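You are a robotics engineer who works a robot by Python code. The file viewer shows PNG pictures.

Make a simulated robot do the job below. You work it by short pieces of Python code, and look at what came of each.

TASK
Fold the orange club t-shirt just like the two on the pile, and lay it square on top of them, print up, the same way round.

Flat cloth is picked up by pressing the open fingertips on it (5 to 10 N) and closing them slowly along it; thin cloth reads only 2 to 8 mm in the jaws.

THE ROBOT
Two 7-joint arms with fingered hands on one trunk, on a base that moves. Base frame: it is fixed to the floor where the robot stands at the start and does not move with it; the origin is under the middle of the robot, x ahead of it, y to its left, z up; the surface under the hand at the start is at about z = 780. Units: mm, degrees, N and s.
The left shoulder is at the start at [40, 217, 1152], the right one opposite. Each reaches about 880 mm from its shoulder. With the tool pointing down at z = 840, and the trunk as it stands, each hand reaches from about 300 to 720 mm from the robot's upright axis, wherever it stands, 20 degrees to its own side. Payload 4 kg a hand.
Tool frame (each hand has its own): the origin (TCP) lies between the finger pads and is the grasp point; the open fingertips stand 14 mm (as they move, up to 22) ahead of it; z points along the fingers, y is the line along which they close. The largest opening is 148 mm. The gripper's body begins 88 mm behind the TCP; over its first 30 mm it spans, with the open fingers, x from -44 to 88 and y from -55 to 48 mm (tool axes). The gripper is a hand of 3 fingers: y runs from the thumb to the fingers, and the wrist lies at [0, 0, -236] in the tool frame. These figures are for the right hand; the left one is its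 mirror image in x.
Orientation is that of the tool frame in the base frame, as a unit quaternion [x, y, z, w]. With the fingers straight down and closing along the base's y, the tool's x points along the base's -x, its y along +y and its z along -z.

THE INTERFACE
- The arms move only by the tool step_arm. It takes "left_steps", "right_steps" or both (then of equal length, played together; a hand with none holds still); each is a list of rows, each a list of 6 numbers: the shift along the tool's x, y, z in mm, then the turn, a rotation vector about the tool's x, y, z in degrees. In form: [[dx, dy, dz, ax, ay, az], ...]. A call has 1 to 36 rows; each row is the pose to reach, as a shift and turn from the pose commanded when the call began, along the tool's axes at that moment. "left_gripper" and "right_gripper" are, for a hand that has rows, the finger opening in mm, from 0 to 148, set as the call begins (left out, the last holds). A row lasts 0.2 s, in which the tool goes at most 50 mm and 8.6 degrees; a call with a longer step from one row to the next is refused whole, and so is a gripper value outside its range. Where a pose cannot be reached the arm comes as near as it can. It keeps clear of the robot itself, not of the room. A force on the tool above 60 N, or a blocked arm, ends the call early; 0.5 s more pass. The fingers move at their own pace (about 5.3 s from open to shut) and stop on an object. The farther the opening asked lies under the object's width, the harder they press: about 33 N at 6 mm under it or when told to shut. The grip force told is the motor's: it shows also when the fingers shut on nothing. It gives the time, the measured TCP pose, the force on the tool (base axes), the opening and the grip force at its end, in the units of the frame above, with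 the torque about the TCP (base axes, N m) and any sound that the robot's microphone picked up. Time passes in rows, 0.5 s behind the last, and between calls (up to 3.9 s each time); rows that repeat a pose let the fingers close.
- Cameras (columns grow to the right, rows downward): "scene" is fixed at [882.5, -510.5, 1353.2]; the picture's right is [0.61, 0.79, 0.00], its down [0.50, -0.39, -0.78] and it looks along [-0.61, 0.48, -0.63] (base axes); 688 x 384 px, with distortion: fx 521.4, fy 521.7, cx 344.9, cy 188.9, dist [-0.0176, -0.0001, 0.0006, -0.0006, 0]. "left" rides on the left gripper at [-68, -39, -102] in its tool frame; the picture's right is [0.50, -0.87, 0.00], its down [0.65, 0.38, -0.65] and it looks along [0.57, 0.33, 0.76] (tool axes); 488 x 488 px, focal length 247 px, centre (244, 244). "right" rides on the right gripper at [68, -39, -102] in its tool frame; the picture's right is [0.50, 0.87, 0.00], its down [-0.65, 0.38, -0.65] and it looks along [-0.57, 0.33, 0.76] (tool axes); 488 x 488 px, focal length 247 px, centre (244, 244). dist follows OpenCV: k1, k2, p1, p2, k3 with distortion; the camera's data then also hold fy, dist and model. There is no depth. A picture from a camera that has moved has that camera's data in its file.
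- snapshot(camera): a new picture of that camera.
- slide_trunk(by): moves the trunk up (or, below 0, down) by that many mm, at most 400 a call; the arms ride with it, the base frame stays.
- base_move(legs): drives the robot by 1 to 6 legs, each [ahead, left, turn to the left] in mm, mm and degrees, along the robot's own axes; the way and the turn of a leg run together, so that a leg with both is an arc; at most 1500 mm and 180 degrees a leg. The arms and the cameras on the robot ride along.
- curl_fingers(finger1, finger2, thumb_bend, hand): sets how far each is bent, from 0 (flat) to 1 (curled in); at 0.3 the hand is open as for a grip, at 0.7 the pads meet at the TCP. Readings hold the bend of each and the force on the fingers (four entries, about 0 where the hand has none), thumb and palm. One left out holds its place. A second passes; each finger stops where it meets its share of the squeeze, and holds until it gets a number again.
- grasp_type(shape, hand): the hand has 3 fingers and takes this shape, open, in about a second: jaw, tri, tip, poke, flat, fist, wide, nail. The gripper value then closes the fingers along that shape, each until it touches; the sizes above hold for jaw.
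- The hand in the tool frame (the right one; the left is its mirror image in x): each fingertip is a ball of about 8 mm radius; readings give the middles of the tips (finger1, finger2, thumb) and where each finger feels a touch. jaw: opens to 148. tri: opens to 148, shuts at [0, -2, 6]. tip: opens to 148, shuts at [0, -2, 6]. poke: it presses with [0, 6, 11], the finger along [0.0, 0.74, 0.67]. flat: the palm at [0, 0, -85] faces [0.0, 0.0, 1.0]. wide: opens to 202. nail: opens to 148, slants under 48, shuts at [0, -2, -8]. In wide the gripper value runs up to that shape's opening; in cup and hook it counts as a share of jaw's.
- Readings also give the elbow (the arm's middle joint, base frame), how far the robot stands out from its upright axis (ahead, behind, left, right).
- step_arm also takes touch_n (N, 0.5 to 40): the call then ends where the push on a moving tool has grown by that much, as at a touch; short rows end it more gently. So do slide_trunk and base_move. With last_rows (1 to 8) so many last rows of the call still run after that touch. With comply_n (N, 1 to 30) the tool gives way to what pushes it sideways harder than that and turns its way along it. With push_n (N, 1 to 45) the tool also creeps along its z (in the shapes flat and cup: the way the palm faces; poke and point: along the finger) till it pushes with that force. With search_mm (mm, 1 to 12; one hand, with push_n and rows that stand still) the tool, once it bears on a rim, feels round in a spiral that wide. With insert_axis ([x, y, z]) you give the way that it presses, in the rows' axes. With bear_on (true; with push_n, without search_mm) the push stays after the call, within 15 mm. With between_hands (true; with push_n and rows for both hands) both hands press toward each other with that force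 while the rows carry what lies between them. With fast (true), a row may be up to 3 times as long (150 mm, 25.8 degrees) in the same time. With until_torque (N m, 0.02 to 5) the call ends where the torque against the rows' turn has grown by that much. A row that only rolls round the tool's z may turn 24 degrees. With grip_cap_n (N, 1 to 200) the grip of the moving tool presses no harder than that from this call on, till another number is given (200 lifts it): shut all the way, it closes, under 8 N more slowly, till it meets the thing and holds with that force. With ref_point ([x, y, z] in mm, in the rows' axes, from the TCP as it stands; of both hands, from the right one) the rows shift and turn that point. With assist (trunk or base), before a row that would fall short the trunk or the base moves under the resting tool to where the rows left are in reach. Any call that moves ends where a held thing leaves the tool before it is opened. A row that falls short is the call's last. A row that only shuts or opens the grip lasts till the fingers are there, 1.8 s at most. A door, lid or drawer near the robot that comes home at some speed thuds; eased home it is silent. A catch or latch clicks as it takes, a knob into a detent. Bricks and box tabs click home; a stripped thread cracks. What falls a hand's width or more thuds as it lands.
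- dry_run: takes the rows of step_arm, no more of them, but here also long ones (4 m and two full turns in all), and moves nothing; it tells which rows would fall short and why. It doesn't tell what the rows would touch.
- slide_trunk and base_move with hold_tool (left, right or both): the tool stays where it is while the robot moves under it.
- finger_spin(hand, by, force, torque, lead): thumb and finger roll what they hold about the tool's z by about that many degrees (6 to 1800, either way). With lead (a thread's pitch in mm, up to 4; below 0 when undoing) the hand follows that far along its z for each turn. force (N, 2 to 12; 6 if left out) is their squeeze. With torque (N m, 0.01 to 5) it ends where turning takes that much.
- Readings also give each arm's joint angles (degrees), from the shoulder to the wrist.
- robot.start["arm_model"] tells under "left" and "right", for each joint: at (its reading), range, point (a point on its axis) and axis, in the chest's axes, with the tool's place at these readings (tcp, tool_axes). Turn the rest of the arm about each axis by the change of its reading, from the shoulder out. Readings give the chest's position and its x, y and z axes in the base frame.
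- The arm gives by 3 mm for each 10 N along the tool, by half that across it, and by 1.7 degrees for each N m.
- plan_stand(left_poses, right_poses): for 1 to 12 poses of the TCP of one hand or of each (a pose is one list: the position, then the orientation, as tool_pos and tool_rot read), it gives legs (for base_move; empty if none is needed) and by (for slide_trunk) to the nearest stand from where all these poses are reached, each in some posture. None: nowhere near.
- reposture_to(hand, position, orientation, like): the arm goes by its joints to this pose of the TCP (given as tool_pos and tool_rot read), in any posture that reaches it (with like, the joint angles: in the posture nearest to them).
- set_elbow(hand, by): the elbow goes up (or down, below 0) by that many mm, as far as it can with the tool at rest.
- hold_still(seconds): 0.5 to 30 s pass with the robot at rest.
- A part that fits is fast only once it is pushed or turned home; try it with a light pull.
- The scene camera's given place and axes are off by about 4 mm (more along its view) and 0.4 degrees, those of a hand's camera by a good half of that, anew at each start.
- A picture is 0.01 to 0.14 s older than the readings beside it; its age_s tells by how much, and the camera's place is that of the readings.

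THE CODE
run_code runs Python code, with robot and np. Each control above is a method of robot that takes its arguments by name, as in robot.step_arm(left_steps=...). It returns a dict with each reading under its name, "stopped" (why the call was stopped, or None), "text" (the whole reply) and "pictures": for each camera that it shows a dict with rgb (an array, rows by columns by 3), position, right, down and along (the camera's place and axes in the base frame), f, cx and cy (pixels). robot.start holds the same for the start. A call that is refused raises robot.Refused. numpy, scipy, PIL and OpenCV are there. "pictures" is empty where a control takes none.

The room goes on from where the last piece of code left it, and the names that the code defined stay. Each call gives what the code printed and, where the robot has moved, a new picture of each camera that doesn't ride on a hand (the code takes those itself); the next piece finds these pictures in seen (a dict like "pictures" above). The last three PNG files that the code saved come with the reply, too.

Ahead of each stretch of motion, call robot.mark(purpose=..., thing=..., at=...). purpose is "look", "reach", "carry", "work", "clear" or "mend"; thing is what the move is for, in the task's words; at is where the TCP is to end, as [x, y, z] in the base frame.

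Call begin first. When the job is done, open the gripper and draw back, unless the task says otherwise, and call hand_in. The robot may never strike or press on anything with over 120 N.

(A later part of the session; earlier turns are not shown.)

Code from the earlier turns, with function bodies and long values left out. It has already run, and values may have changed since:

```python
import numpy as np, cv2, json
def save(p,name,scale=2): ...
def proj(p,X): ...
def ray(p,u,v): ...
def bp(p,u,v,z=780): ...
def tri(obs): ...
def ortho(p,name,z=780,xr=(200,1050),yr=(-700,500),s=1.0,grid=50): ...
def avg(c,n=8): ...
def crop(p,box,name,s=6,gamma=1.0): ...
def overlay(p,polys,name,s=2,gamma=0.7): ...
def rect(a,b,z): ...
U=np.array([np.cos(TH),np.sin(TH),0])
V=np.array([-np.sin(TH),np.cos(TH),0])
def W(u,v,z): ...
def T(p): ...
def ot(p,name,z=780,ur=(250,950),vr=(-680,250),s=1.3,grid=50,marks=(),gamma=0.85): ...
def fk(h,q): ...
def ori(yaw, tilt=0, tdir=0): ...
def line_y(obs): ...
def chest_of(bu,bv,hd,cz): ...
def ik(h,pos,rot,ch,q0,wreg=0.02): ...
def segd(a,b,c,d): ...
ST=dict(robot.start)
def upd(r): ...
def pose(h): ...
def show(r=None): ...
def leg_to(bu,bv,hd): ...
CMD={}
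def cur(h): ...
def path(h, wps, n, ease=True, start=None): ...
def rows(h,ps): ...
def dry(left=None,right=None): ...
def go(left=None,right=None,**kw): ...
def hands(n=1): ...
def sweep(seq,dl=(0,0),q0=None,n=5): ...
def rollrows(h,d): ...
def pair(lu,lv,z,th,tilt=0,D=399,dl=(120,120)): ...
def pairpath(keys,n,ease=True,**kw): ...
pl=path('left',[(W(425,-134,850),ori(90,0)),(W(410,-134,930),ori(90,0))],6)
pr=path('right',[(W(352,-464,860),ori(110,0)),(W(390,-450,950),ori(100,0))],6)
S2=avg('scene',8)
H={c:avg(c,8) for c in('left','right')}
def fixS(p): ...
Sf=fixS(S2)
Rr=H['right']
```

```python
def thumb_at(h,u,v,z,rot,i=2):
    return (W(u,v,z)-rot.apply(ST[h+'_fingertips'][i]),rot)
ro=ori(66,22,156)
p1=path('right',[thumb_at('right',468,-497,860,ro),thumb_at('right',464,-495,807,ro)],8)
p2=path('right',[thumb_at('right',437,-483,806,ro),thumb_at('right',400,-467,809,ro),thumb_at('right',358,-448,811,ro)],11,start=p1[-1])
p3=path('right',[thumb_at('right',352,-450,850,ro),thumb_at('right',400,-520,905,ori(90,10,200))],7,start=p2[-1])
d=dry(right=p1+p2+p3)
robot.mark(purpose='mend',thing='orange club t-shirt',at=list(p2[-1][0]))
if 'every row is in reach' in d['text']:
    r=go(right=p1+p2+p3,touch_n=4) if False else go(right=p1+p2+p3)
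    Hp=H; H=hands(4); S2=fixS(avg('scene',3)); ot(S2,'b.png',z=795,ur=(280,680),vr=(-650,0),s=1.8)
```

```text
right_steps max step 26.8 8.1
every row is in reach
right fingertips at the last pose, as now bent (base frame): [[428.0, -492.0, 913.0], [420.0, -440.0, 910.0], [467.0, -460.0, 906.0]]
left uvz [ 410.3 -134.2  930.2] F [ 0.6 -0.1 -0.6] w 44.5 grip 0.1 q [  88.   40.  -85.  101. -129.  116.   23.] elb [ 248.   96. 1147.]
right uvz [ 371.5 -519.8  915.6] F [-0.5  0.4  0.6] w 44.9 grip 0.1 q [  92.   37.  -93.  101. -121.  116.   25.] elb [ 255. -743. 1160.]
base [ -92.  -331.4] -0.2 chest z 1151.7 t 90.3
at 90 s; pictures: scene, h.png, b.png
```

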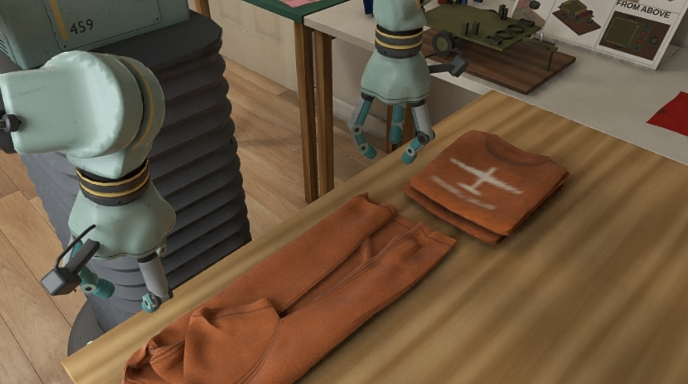

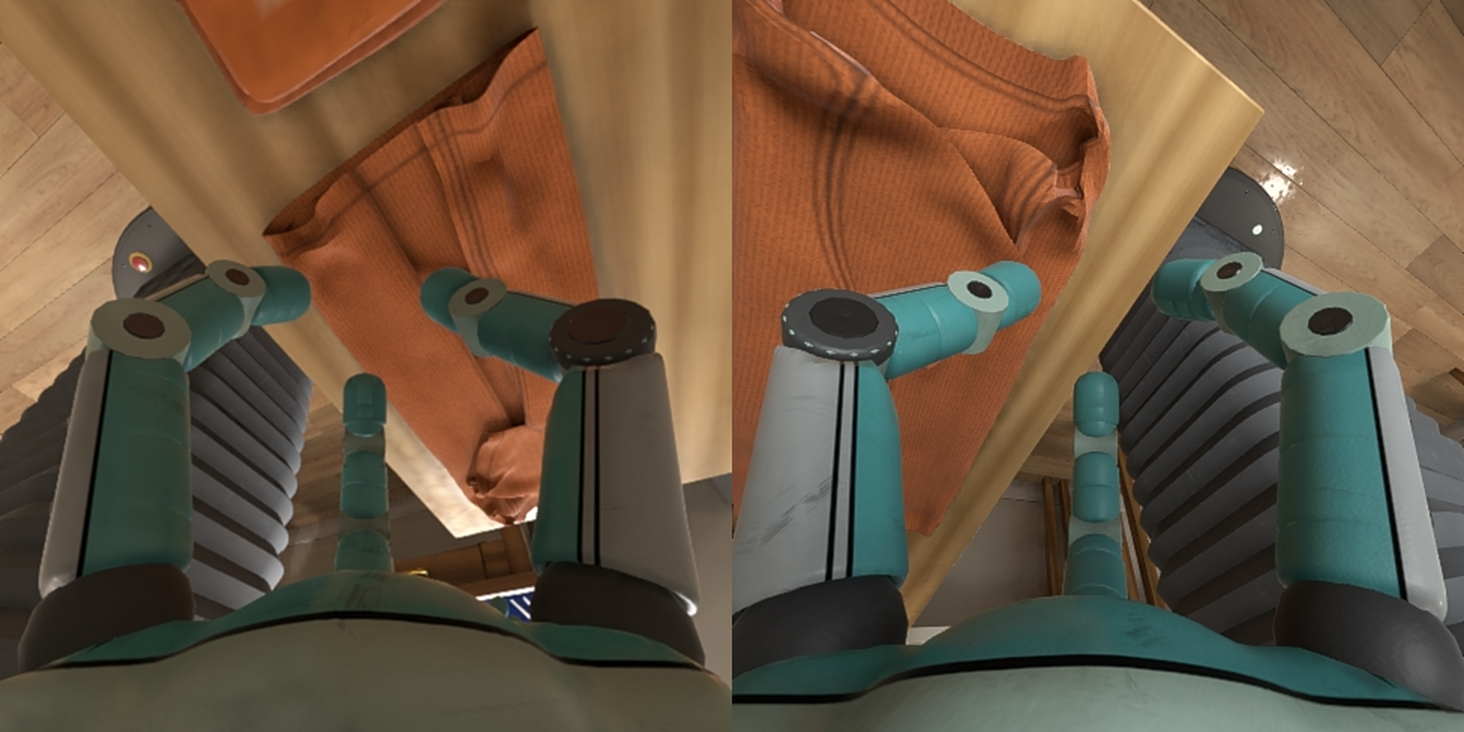

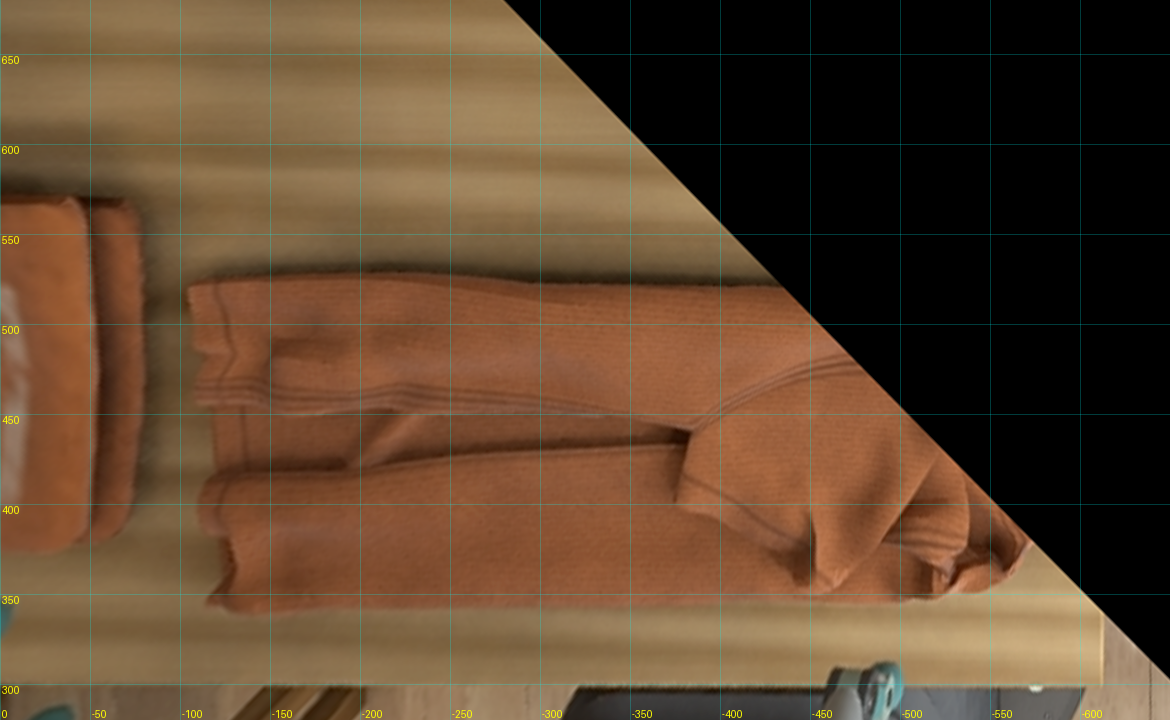

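```python
H={c:avg(c,8) for c in('left','right')}
crop(H['right'],(120,0,300,190),'a.png',6,0.7)
crop(Hp['right'],(260,0,380,140),'b.png',7,0.7)
ot(H['right'],'c.png',z=795,ur=(300,560),vr=(-630,-380),s=3.5,grid=25)
```

```text
at 90 s; pictures: a.png, b.png, c.png
```

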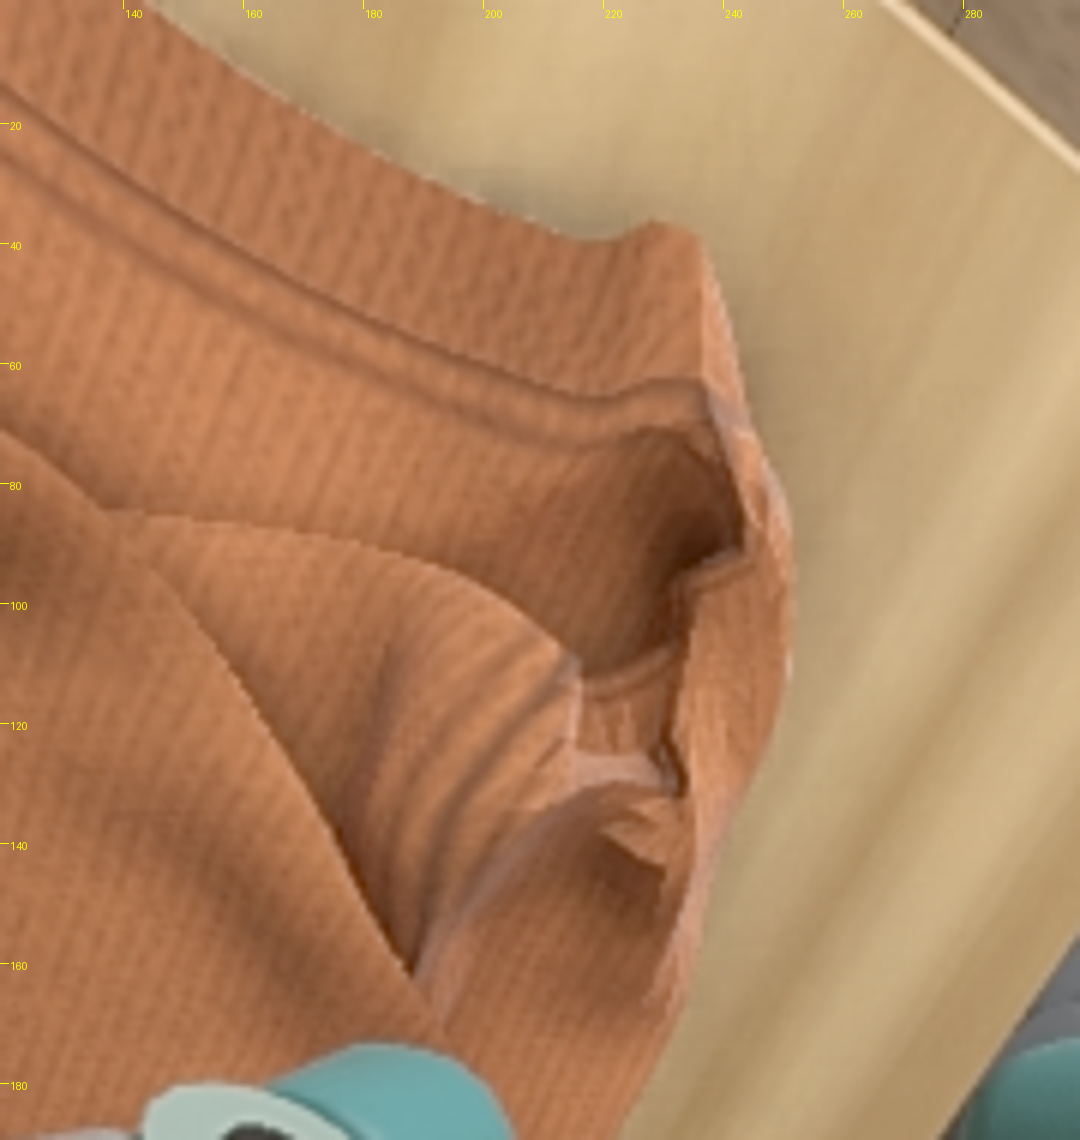

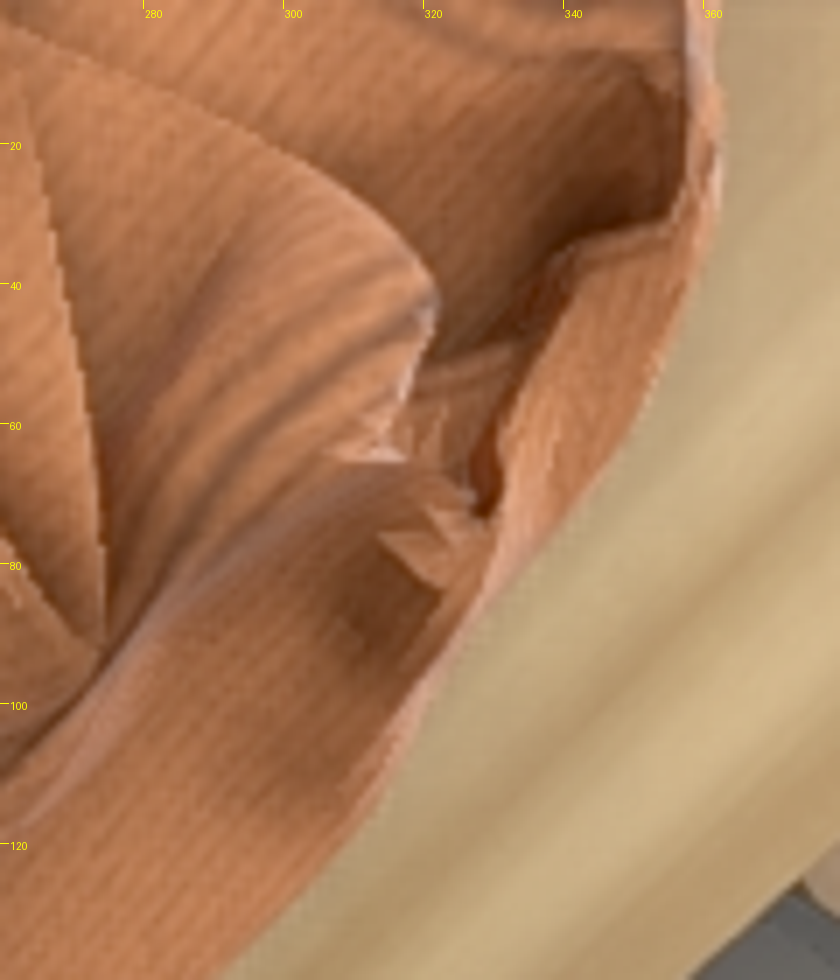

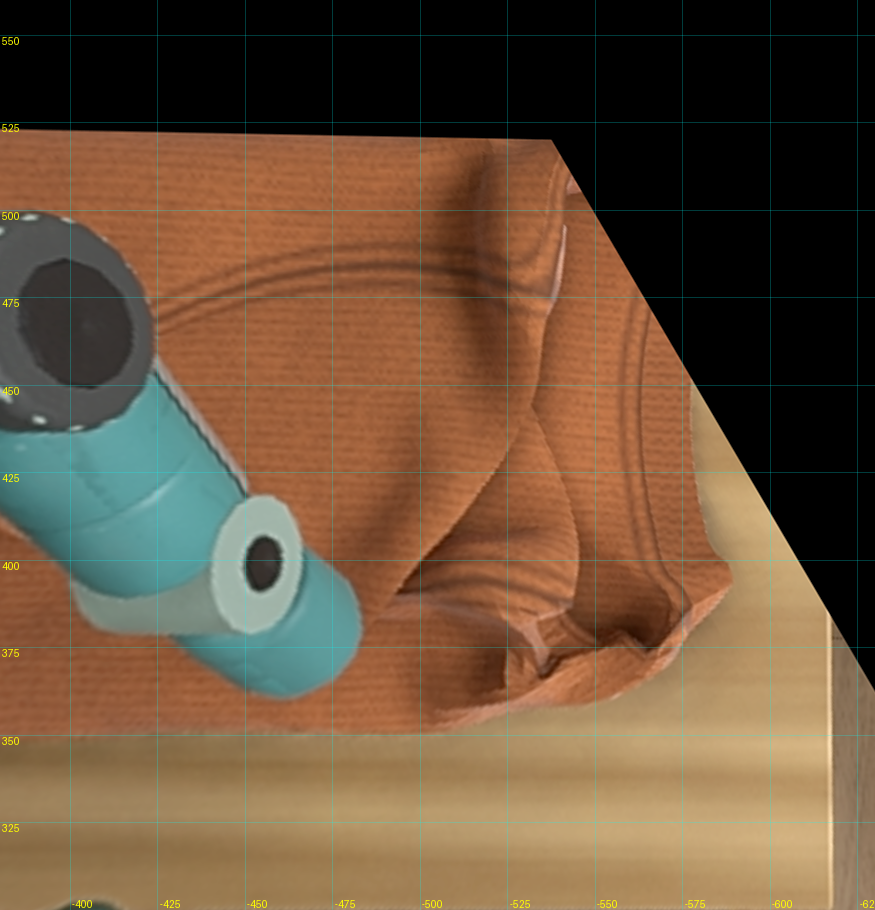

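```python
R1,R2=Hp['right'],H['right']
def c1(x,y): return (260+x/7-.5,y/7-.5)
def c2(x,y): return (120+x/6-.5,y/6-.5)
for nm,a,b in [('spike',(380,535),(600,822)),('spike base',(440,588),(665,865)),('rim corner',(672,218),(745,552)),('rim corner2',(570,250),(678,578)),('hump',(435,300),(578,660)),('notch',(487,518),(680,795))]:
    X,e=tri([(R1,*c1(*a)),(R2,*c2(*b))]); print(nm,T(X),e)
```

```text
spike [ 375.7 -527.   798.8] [array([-0.1, -0.2]), array([0.2, 0.1])]
spike base [ 367.3 -527.8  805.8] [array([0.2, 0.3]), array([-0.3, -0.2])]
rim corner [ 375.3 -565.6  804.3] [array([-0.1, -0.2]), array([0.2, 0.1])]
rim corner2 [ 379.7 -558.3  796.6] [array([-0.1, -0.1]), array([0.2, 0.1])]
hump [ 388.6 -544.8  802.6] [array([0.3, 0.5]), array([-0.4, -0.3])]
notch [ 368.3 -536.1  802.4] [array([-0.2, -0.3]), array([0.3, 0.2])]
at 90 s; pictures: none, as the robot has not moved
```

```python
ro=ori(100,22,195)
p1=path('right',[thumb_at('right',392,-558,845,ro),thumb_at('right',390,-558,797,ro)],6)
p2=path('right',[thumb_at('right',365,-564,796,ro),thumb_at('right',334,-572,795,ro)],7,start=p1[-1])
p3=path('right',[thumb_at('right',330,-570,835,ro),(W(365,-480,900),ori(85,8,195))],6,start=p2[-1])
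d=dry(right=p1+p2+p3)
pr=path('right',[(W(365,-250,900),ori(30)),(W(366,-116,850),ori(0)),(W(366,-116,800),ori(0))],16,start=p3[-1])
pl=path('left',[(W(502,-114,900),ori(120)),(W(502,-114,800),ori(120))],16)
d=dry([cur('left')]*19+pl,p1+p2+p3+pr)
```

```text
right_steps max step 35.6 5.2
every row is in reach
right fingertips at the last pose, as now bent (base frame): [[413.0, -452.0, 898.0], [411.0, -400.0, 895.0], [456.0, -424.0, 892.0]]
left_steps max step 18.6 3.8
right_steps max step 38.9 7.5
right hand would fall short: row 35 (row 35: joint 2 at its end (1 is at the shoulder); short by 7.0 mm and 0.0 degrees; no clear posture reaches the last pose from here; it does with the base 100.0 mm ahead and 0.0 to the left; it does with the tool turned by [12.0, -9.0, 0.0] degrees about the base axes; with assist the robot looks for a place from which the rows are in reach)
left fingertips at the last pose, as now bent (base frame): [[485.0, -33.0, 794.0], [517.0, -74.0, 794.0], [537.0, -25.0, 794.0]]
right fingertips at the last pose, as now bent (base frame): [[351.0, -53.0, 795.0], [402.0, -46.0, 795.0], [383.0, -93.0, 796.0]]
at 90 s; pictures: scene
```

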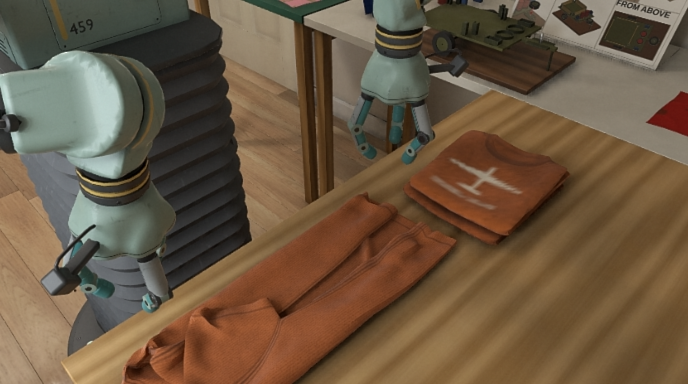

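```python
robot.mark(purpose='mend',thing='orange club t-shirt',at=list(p2[-1][0]))
r=go(right=p1+p2+p3)
H=hands(4); S2=fixS(avg('scene',3)); ot(S2,'b.png',z=790,ur=(280,680),vr=(-650,0),s=1.8)
ot(H['right'],'c.png',z=790,ur=(300,560),vr=(-630,-380),s=3.5,grid=25)
```

```text
left uvz [ 409.9 -134.1  930. ] F [ 0.6  0.4 -0.9] w 44.5 grip 0.1 q [  88.   40.  -85.  102. -129.  116.   23.] elb [ 248.   96. 1147.]
right uvz [ 365.5 -479.1  900.4] F [-0.4 -0.4  0.2] w 44.9 grip 0.0 q [  89.   33.  -91.  103. -123.  114.   38.] elb [ 267. -722. 1145.]
base [ -92.  -331.4] -0.3 chest z 1151.7 t 94.7
at 95 s; pictures: scene, h.png, b.png, c.png
```

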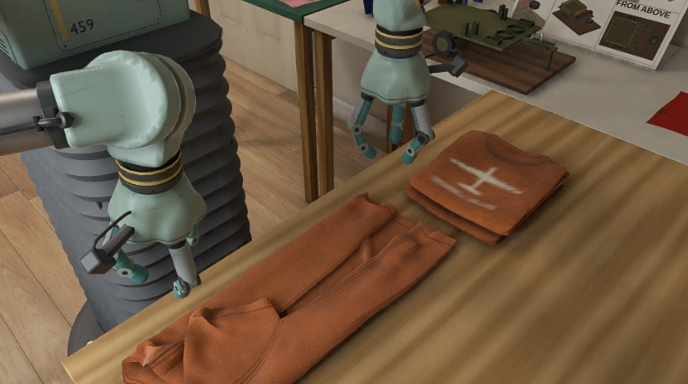

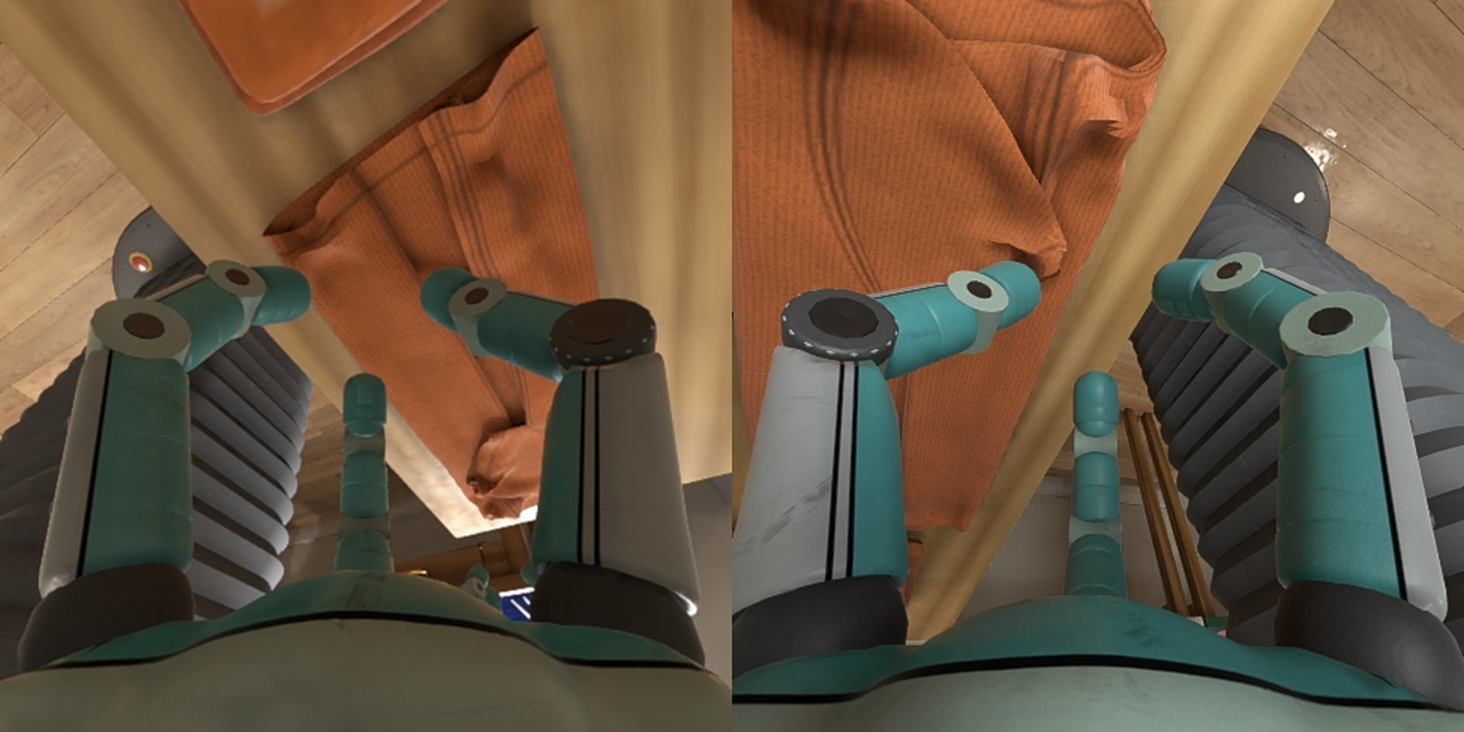

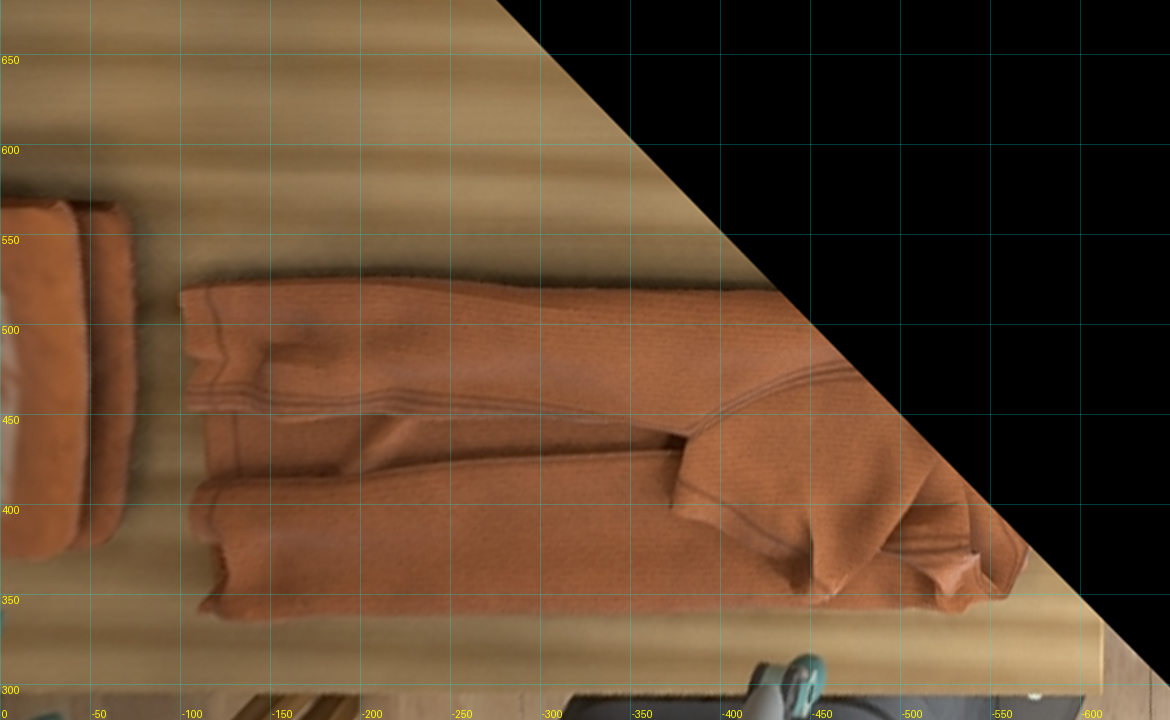

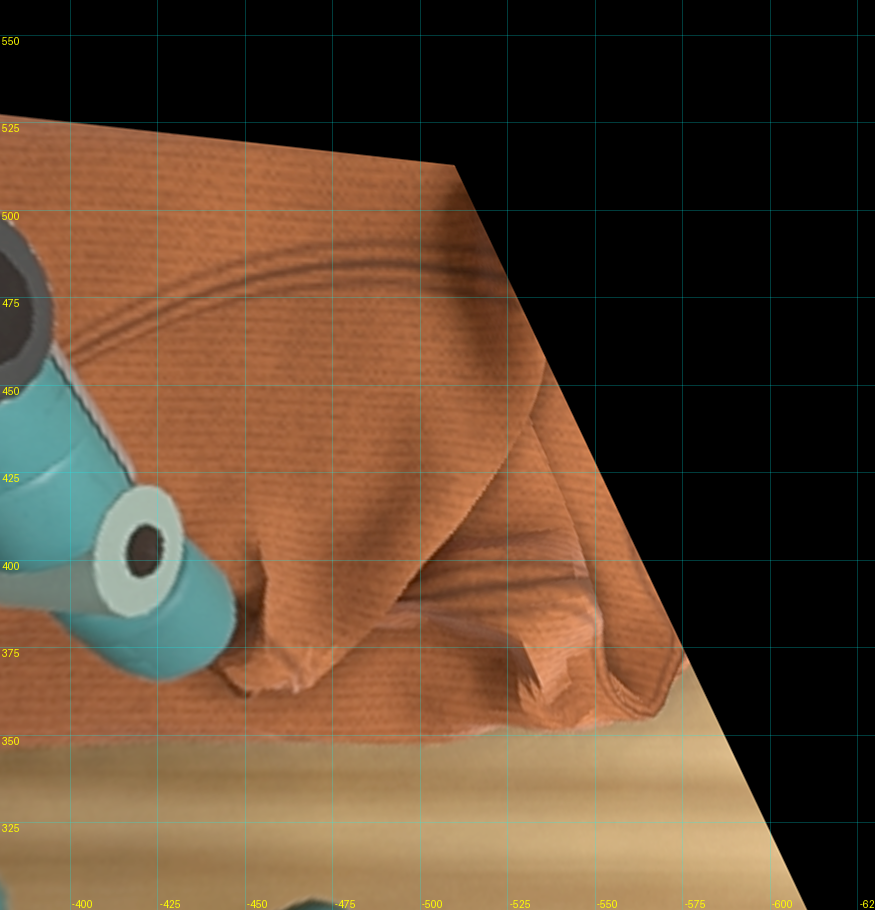

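```python
robot.mark(purpose='reach',thing='orange club t-shirt',at=list(W(368,-116,797)))
r=upd(robot.base_move(legs=[leg_to(-30,-265,0)])); CMD.clear(); show(r)
pr=path('right',[(W(380,-230,890),ori(30)),(W(366,-118,850),ori(0))],13)
pl=path('left',[(W(500,-95,900),ori(110)),(W(502,-114,850),ori(120))],13)
d=dry(pl+[(W(502,-114,797),ori(120))],pr+[(W(366,-118,797),ori(0))])
```

```text
left uvz [471.6 -64.3 930.2] F [ 0.1  0.3 -0.1] w 44.5 grip 0.0 q [  88.   40.  -85.  101. -129.  116.   23.] elb [ 309.  165. 1147.]
right uvz [ 428.2 -410.5  900.5] F [-0.3  0.2  0.4] w 44.9 grip 0.0 q [  89.   33.  -91.  103. -123.  114.   37.] elb [ 331. -653. 1145.]
base [ -31.6 -261.9] 0.3 chest z 1151.8 t 96.7
left_steps max step 53.0 3.4
right_steps max step 53.0 8.6
every row is in reach
left fingertips at the last pose, as now bent (base frame): [[486.0, -32.0, 791.0], [518.0, -73.0, 791.0], [537.0, -25.0, 791.0]]
right fingertips at the last pose, as now bent (base frame): [[351.0, -55.0, 791.0], [402.0, -48.0, 791.0], [383.0, -95.0, 792.0]]
at 97 s; pictures: scene
```

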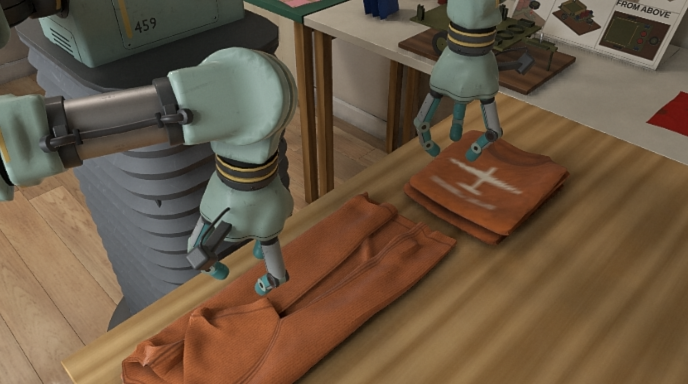

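```python
H0=hands(4); ot(H0['left'],'a.png',z=786,ur=(300,620),vr=(-300,60),s=3,grid=25)
pr=path('right',[(W(380,-230,890),ori(30)),(W(366,-118,850),ori(0))],14)
pl=path('left',[(W(500,-95,900),ori(110)),(W(502,-114,850),ori(120))],14)
r=go(pl,pr,left_gripper=54,right_gripper=54); H=hands(4)
ot(H['right'],'b.png',z=786,ur=(300,620),vr=(-300,60),s=3,grid=25)
```

```text
left uvz [ 502.1 -112.9  849.6] F [0.3 0.5 0.3] w 54.4 grip 0.0 q [  77.   30.  -82.   91. -138.  113.   53.] elb [ 332.  111. 1085.]
right uvz [ 365.9 -117.1  849.8] F [-0.  -0.3  0.5] w 55.6 grip 0.0 q [  75.   -8.  -85.   88. -146.  120.  144.] elb [ 355. -397. 1063.]
base [ -31.5 -261.9] 0.3 chest z 1151.6 t 100.1
at 100 s; pictures: scene, a.png, h.png, b.png
```

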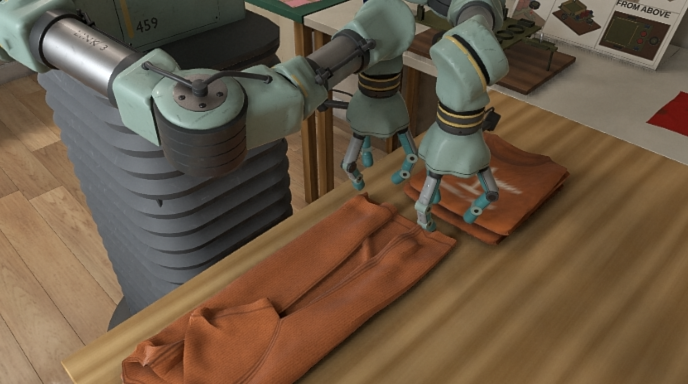

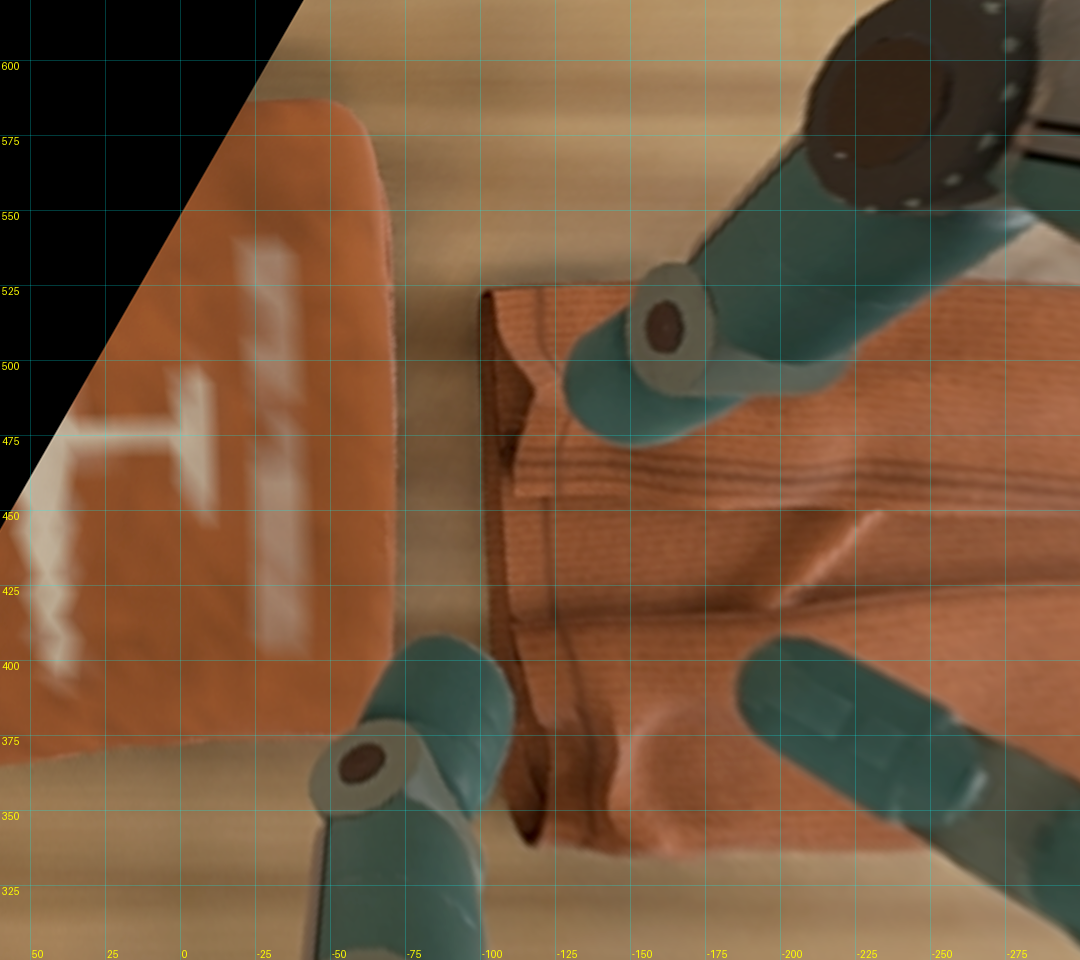

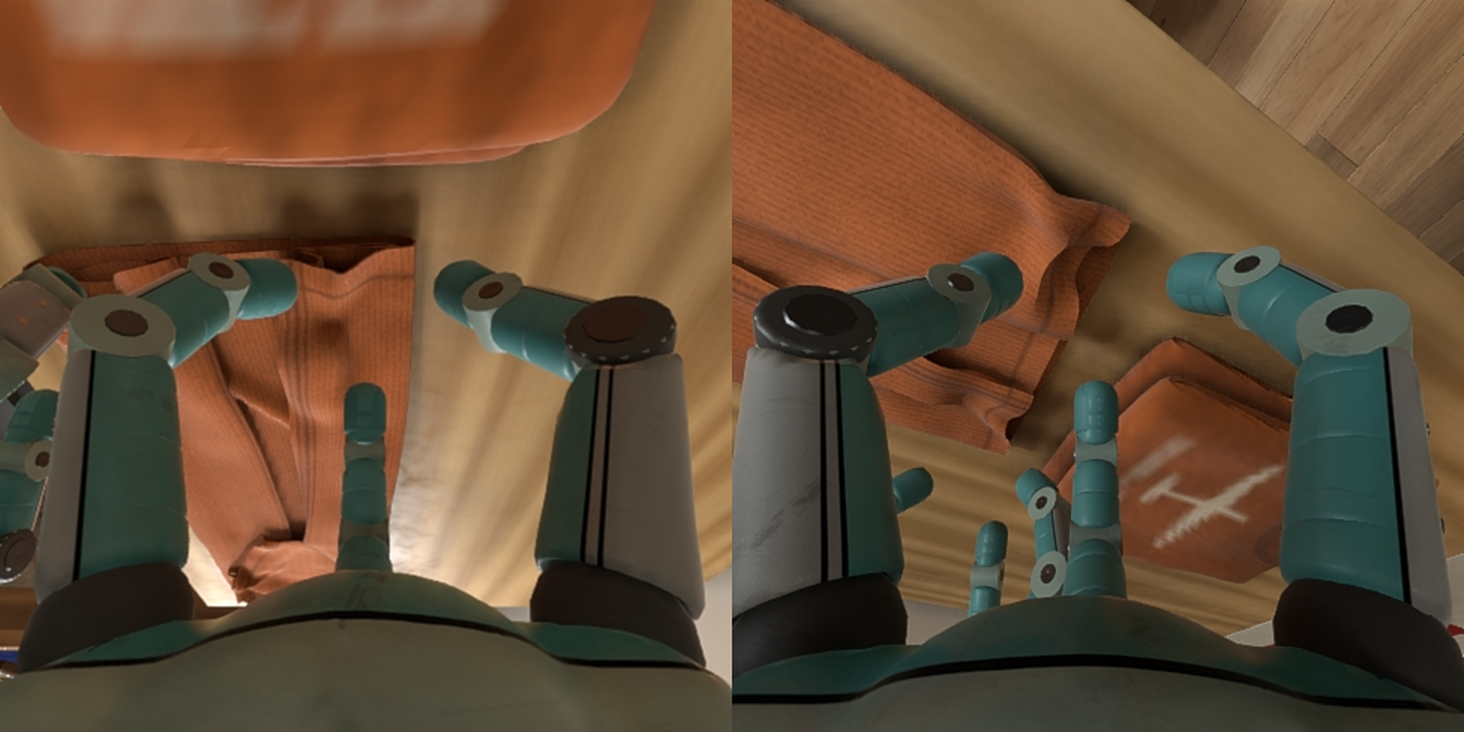

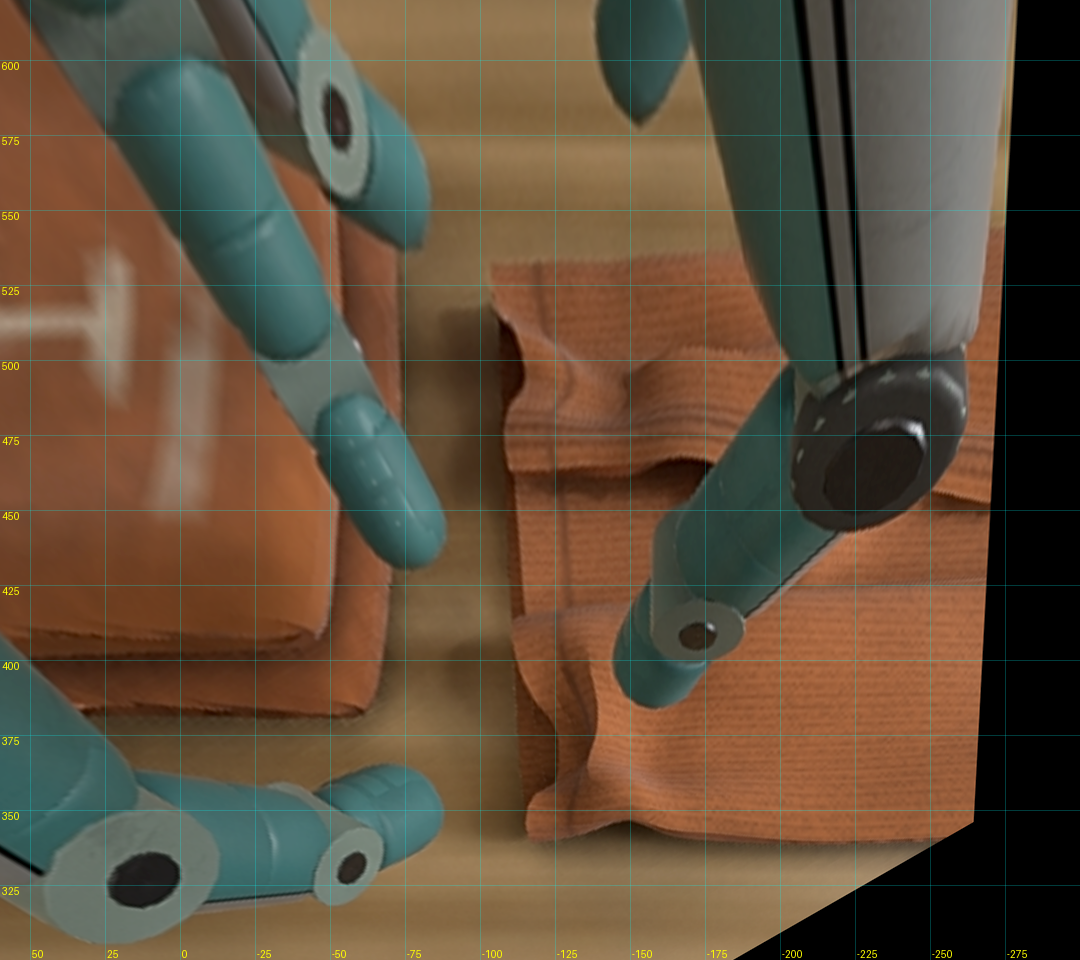

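```python
robot.mark(purpose='reach',thing='orange club t-shirt',at=list(W(367,-120,797)))
pl=path('left',[(W(499,-110,806),ori(120))],4); pr=path('right',[(W(367,-120,806),ori(0))],4)
d=dry(pl,pr)
if 'every row is in reach' in d['text']:
    r=go(pl,pr); r=go([cur('left')]*7,[cur('right')]*7,push_n=7); H=hands(2)
```

```text
left_steps max step 13.1 0.0
right_steps max step 13.1 0.0
every row is in reach
left fingertips at the last pose, as now bent (base frame): [[478.0, -27.0, 800.0], [515.0, -74.0, 800.0], [538.0, -19.0, 800.0]]
right fingertips at the last pose, as now bent (base frame): [[348.0, -54.0, 800.0], [407.0, -46.0, 800.0], [385.0, -103.0, 801.0]]
left uvz [ 499.5 -108.8  806. ] F [ 0.7 -0.3  0.5] w 54.4 grip 0.0 q [  73.   30.  -82.   90. -140.  108.   54.] elb [ 325.  111. 1058.]
right uvz [ 367.3 -119.4  806.3] F [-0.1  0.4  0.2] w 55.6 grip 0.1 q [  70.   -8.  -87.   86. -149.  116.  144.] elb [ 346. -399. 1034.]
base [ -31.5 -261.9] 0.3 chest z 1151.6 t 101.3
left uvz [ 499.1 -110.   797.1] F [ 0.3 -0.5  6.7] w 54.8 grip 0.1 q [  72.   30.  -82.   89. -140.  107.   54.] elb [ 323.  112. 1051.]
right uvz [ 367.1 -119.   797.3] F [-0.2 -0.3  7.4] w 54.1 grip 0.1 q [  70.   -8.  -88.   85. -149.  115.  144.] elb [ 345. -397. 1030.]
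base [ -31.5 -262. ] 0.3 chest z 1151.7 t 103.1
at 103 s; pictures: scene, h.png
```

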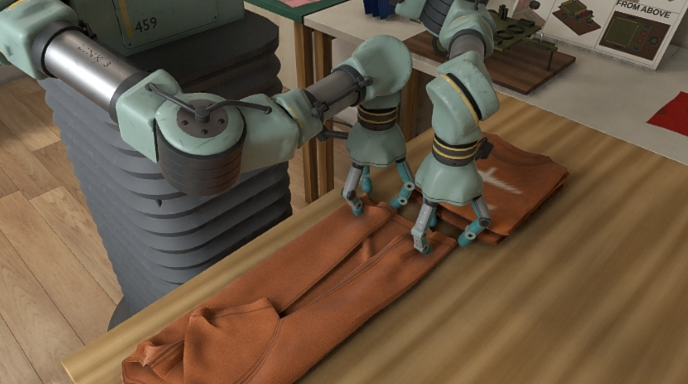

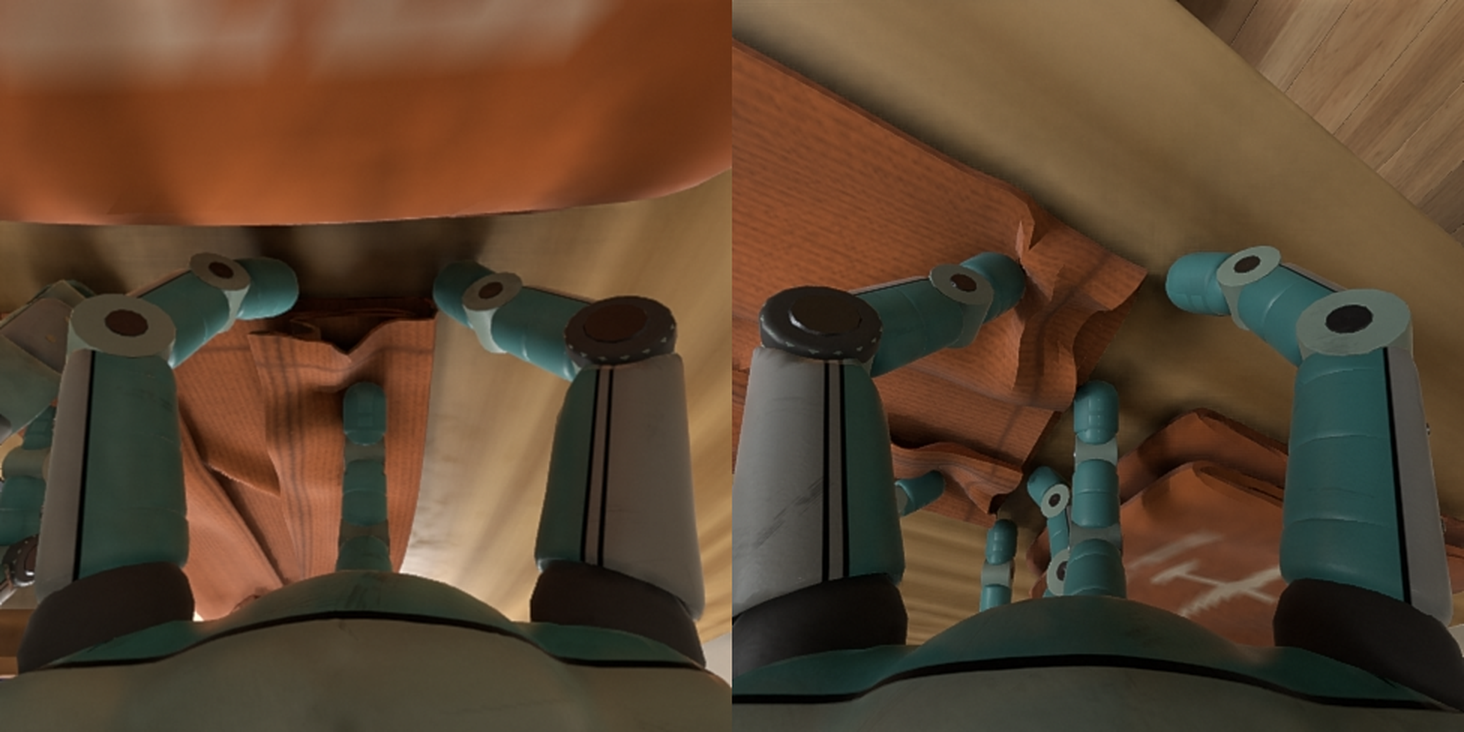

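```python
r=go([cur('left')]*11,[cur('right')]*11,push_n=7,left_gripper=0,right_gripper=0)
print(r['left_fingertips'],r['right_fingertips'])
H=hands(2); S2=fixS(avg('scene',3)); ot(S2,'b.png',z=790,ur=(280,680),vr=(-650,0),s=1.8)
```

```text
left uvz [ 499.3 -109.   795.4] F [0.3 1.5 7.3] w 2.9 grip 33.3 q [  72.   30.  -82.   89. -140.  107.   54.] elb [ 324.  110. 1051.]
right uvz [ 367.2 -118.1  797.4] F [-0.2  2.   7.5] w 8.5 grip 33.0 q [  70.   -8.  -87.   85. -149.  114.  144.] elb [ 344. -399. 1028.]
base [ -31.5 -261.9] 0.3 chest z 1151.7 t 107.9
[[-0.2, 7.2, 6.4], [16.0, 8.4, 2.1], [0.2, -1.3, 5.3]] [[8.1, 1.0, 6.1], [-5.9, -0.2, 6.3], [0.4, -15.1, 3.6]]
at 108 s; pictures: scene, h.png, b.png
```

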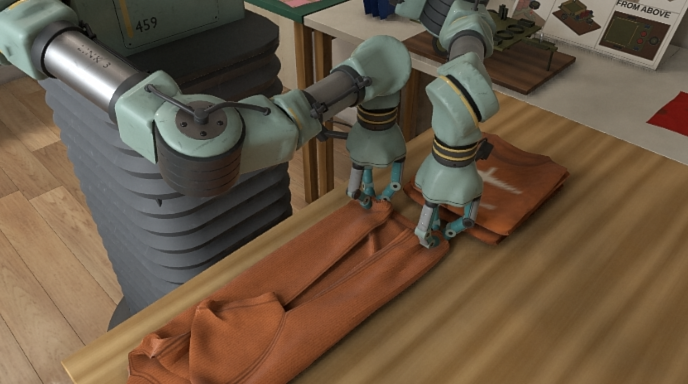

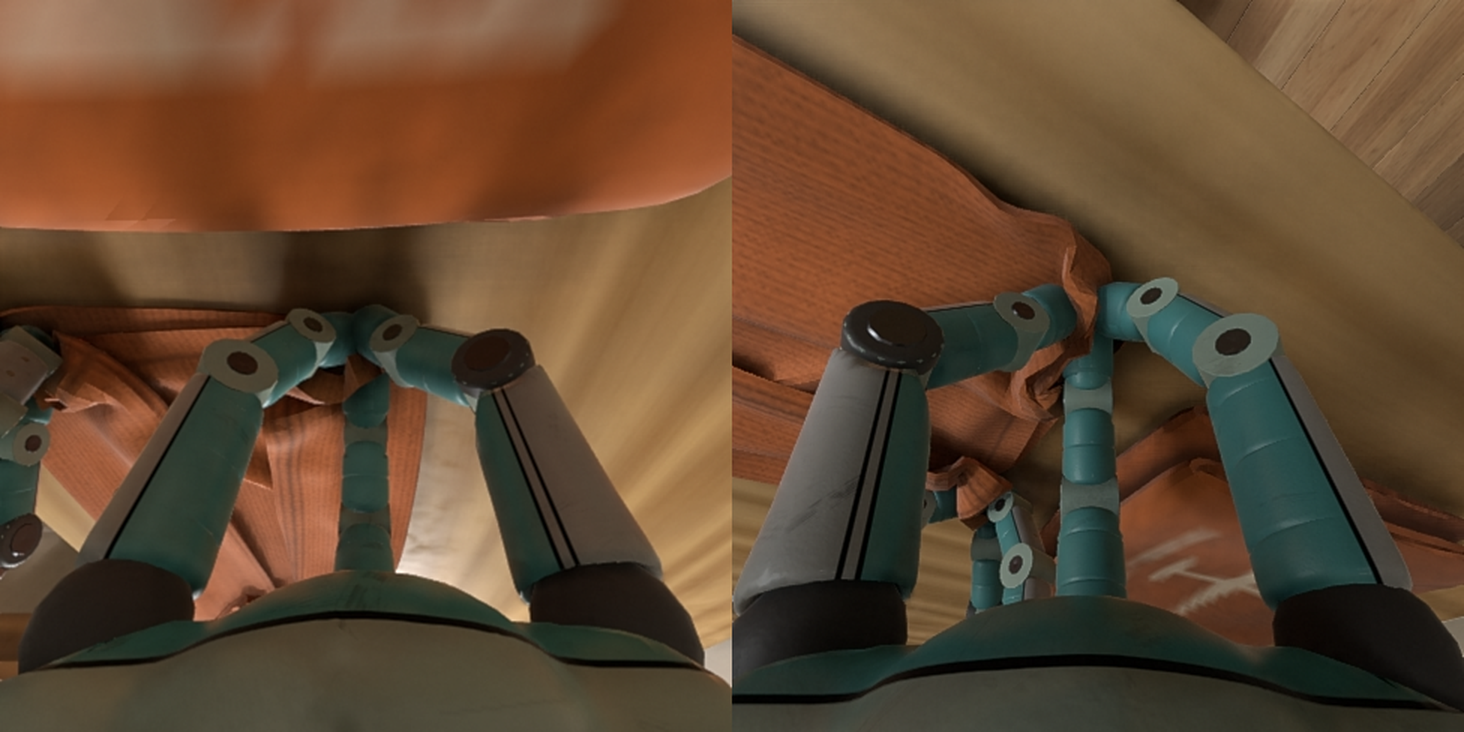

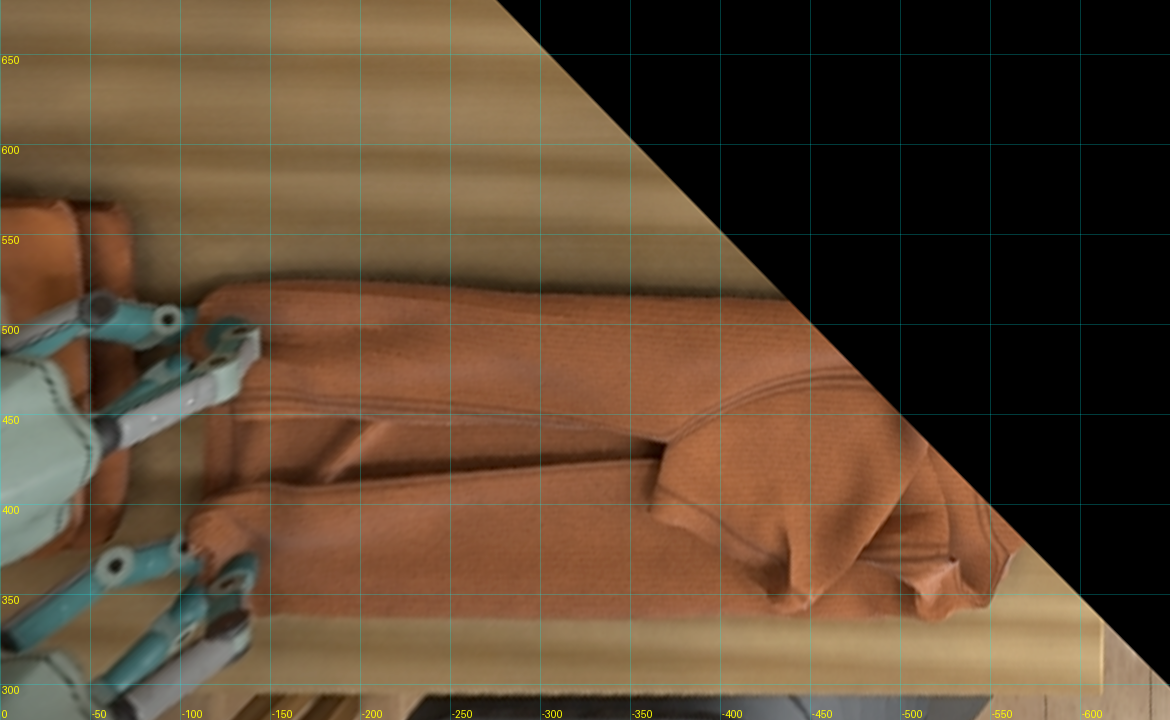

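```python
def two(keys,n,ul=499,ur=367,off=(5,-5),yl=120,yr=0):
    # keys: (v,z,tilt toward +v)
    pl=path('left',[(W(ul,k[0]+off[0],k[1]),ori(yl,k[2],90)) for k in keys],n)
    pr=path('right',[(W(ur,k[0]+off[1],k[1]),ori(yr,k[2],90)) for k in keys],n)
    return pl,pr
pl,pr=two([(-122,845,0),(-160,910,0),(-232,962,0)],11)
d=dry(pl,pr)
robot.mark(purpose='work',thing='orange club t-shirt',at=list(W(367,-495,826)))
if 'every row is in reach' in d['text']:
    r=go(pl,pr); H=hands(2)
```

```text
left_steps max step 24.7 0.1
right_steps max step 24.5 0.1
every row is in reach
left fingertips at the last pose, as now bent (base frame): [[520.0, -161.0, 954.0], [528.0, -174.0, 959.0], [527.0, -156.0, 955.0]]
right fingertips at the last pose, as now bent (base frame): [[389.0, -186.0, 953.0], [403.0, -185.0, 953.0], [399.0, -201.0, 955.0]]
left uvz [ 498.5 -227.7  959.7] F [ 0.5  0.3 -0.2] w 2.5 grip 32.9 q [  90.   15.  -82.   85. -133.  122.   57.] elb [ 369.   19. 1158.]
right uvz [ 368.1 -238.9  958.7] F [-0.1  0.3 -0.2] w 8.5 grip 33.4 q [  86.   10.  -77.  108. -136.  129.  142.] elb [ 374. -511. 1135.]
base [ -31.5 -261.9] 0.3 chest z 1151.6 t 110.6
at 111 s; pictures: scene, h.png
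```

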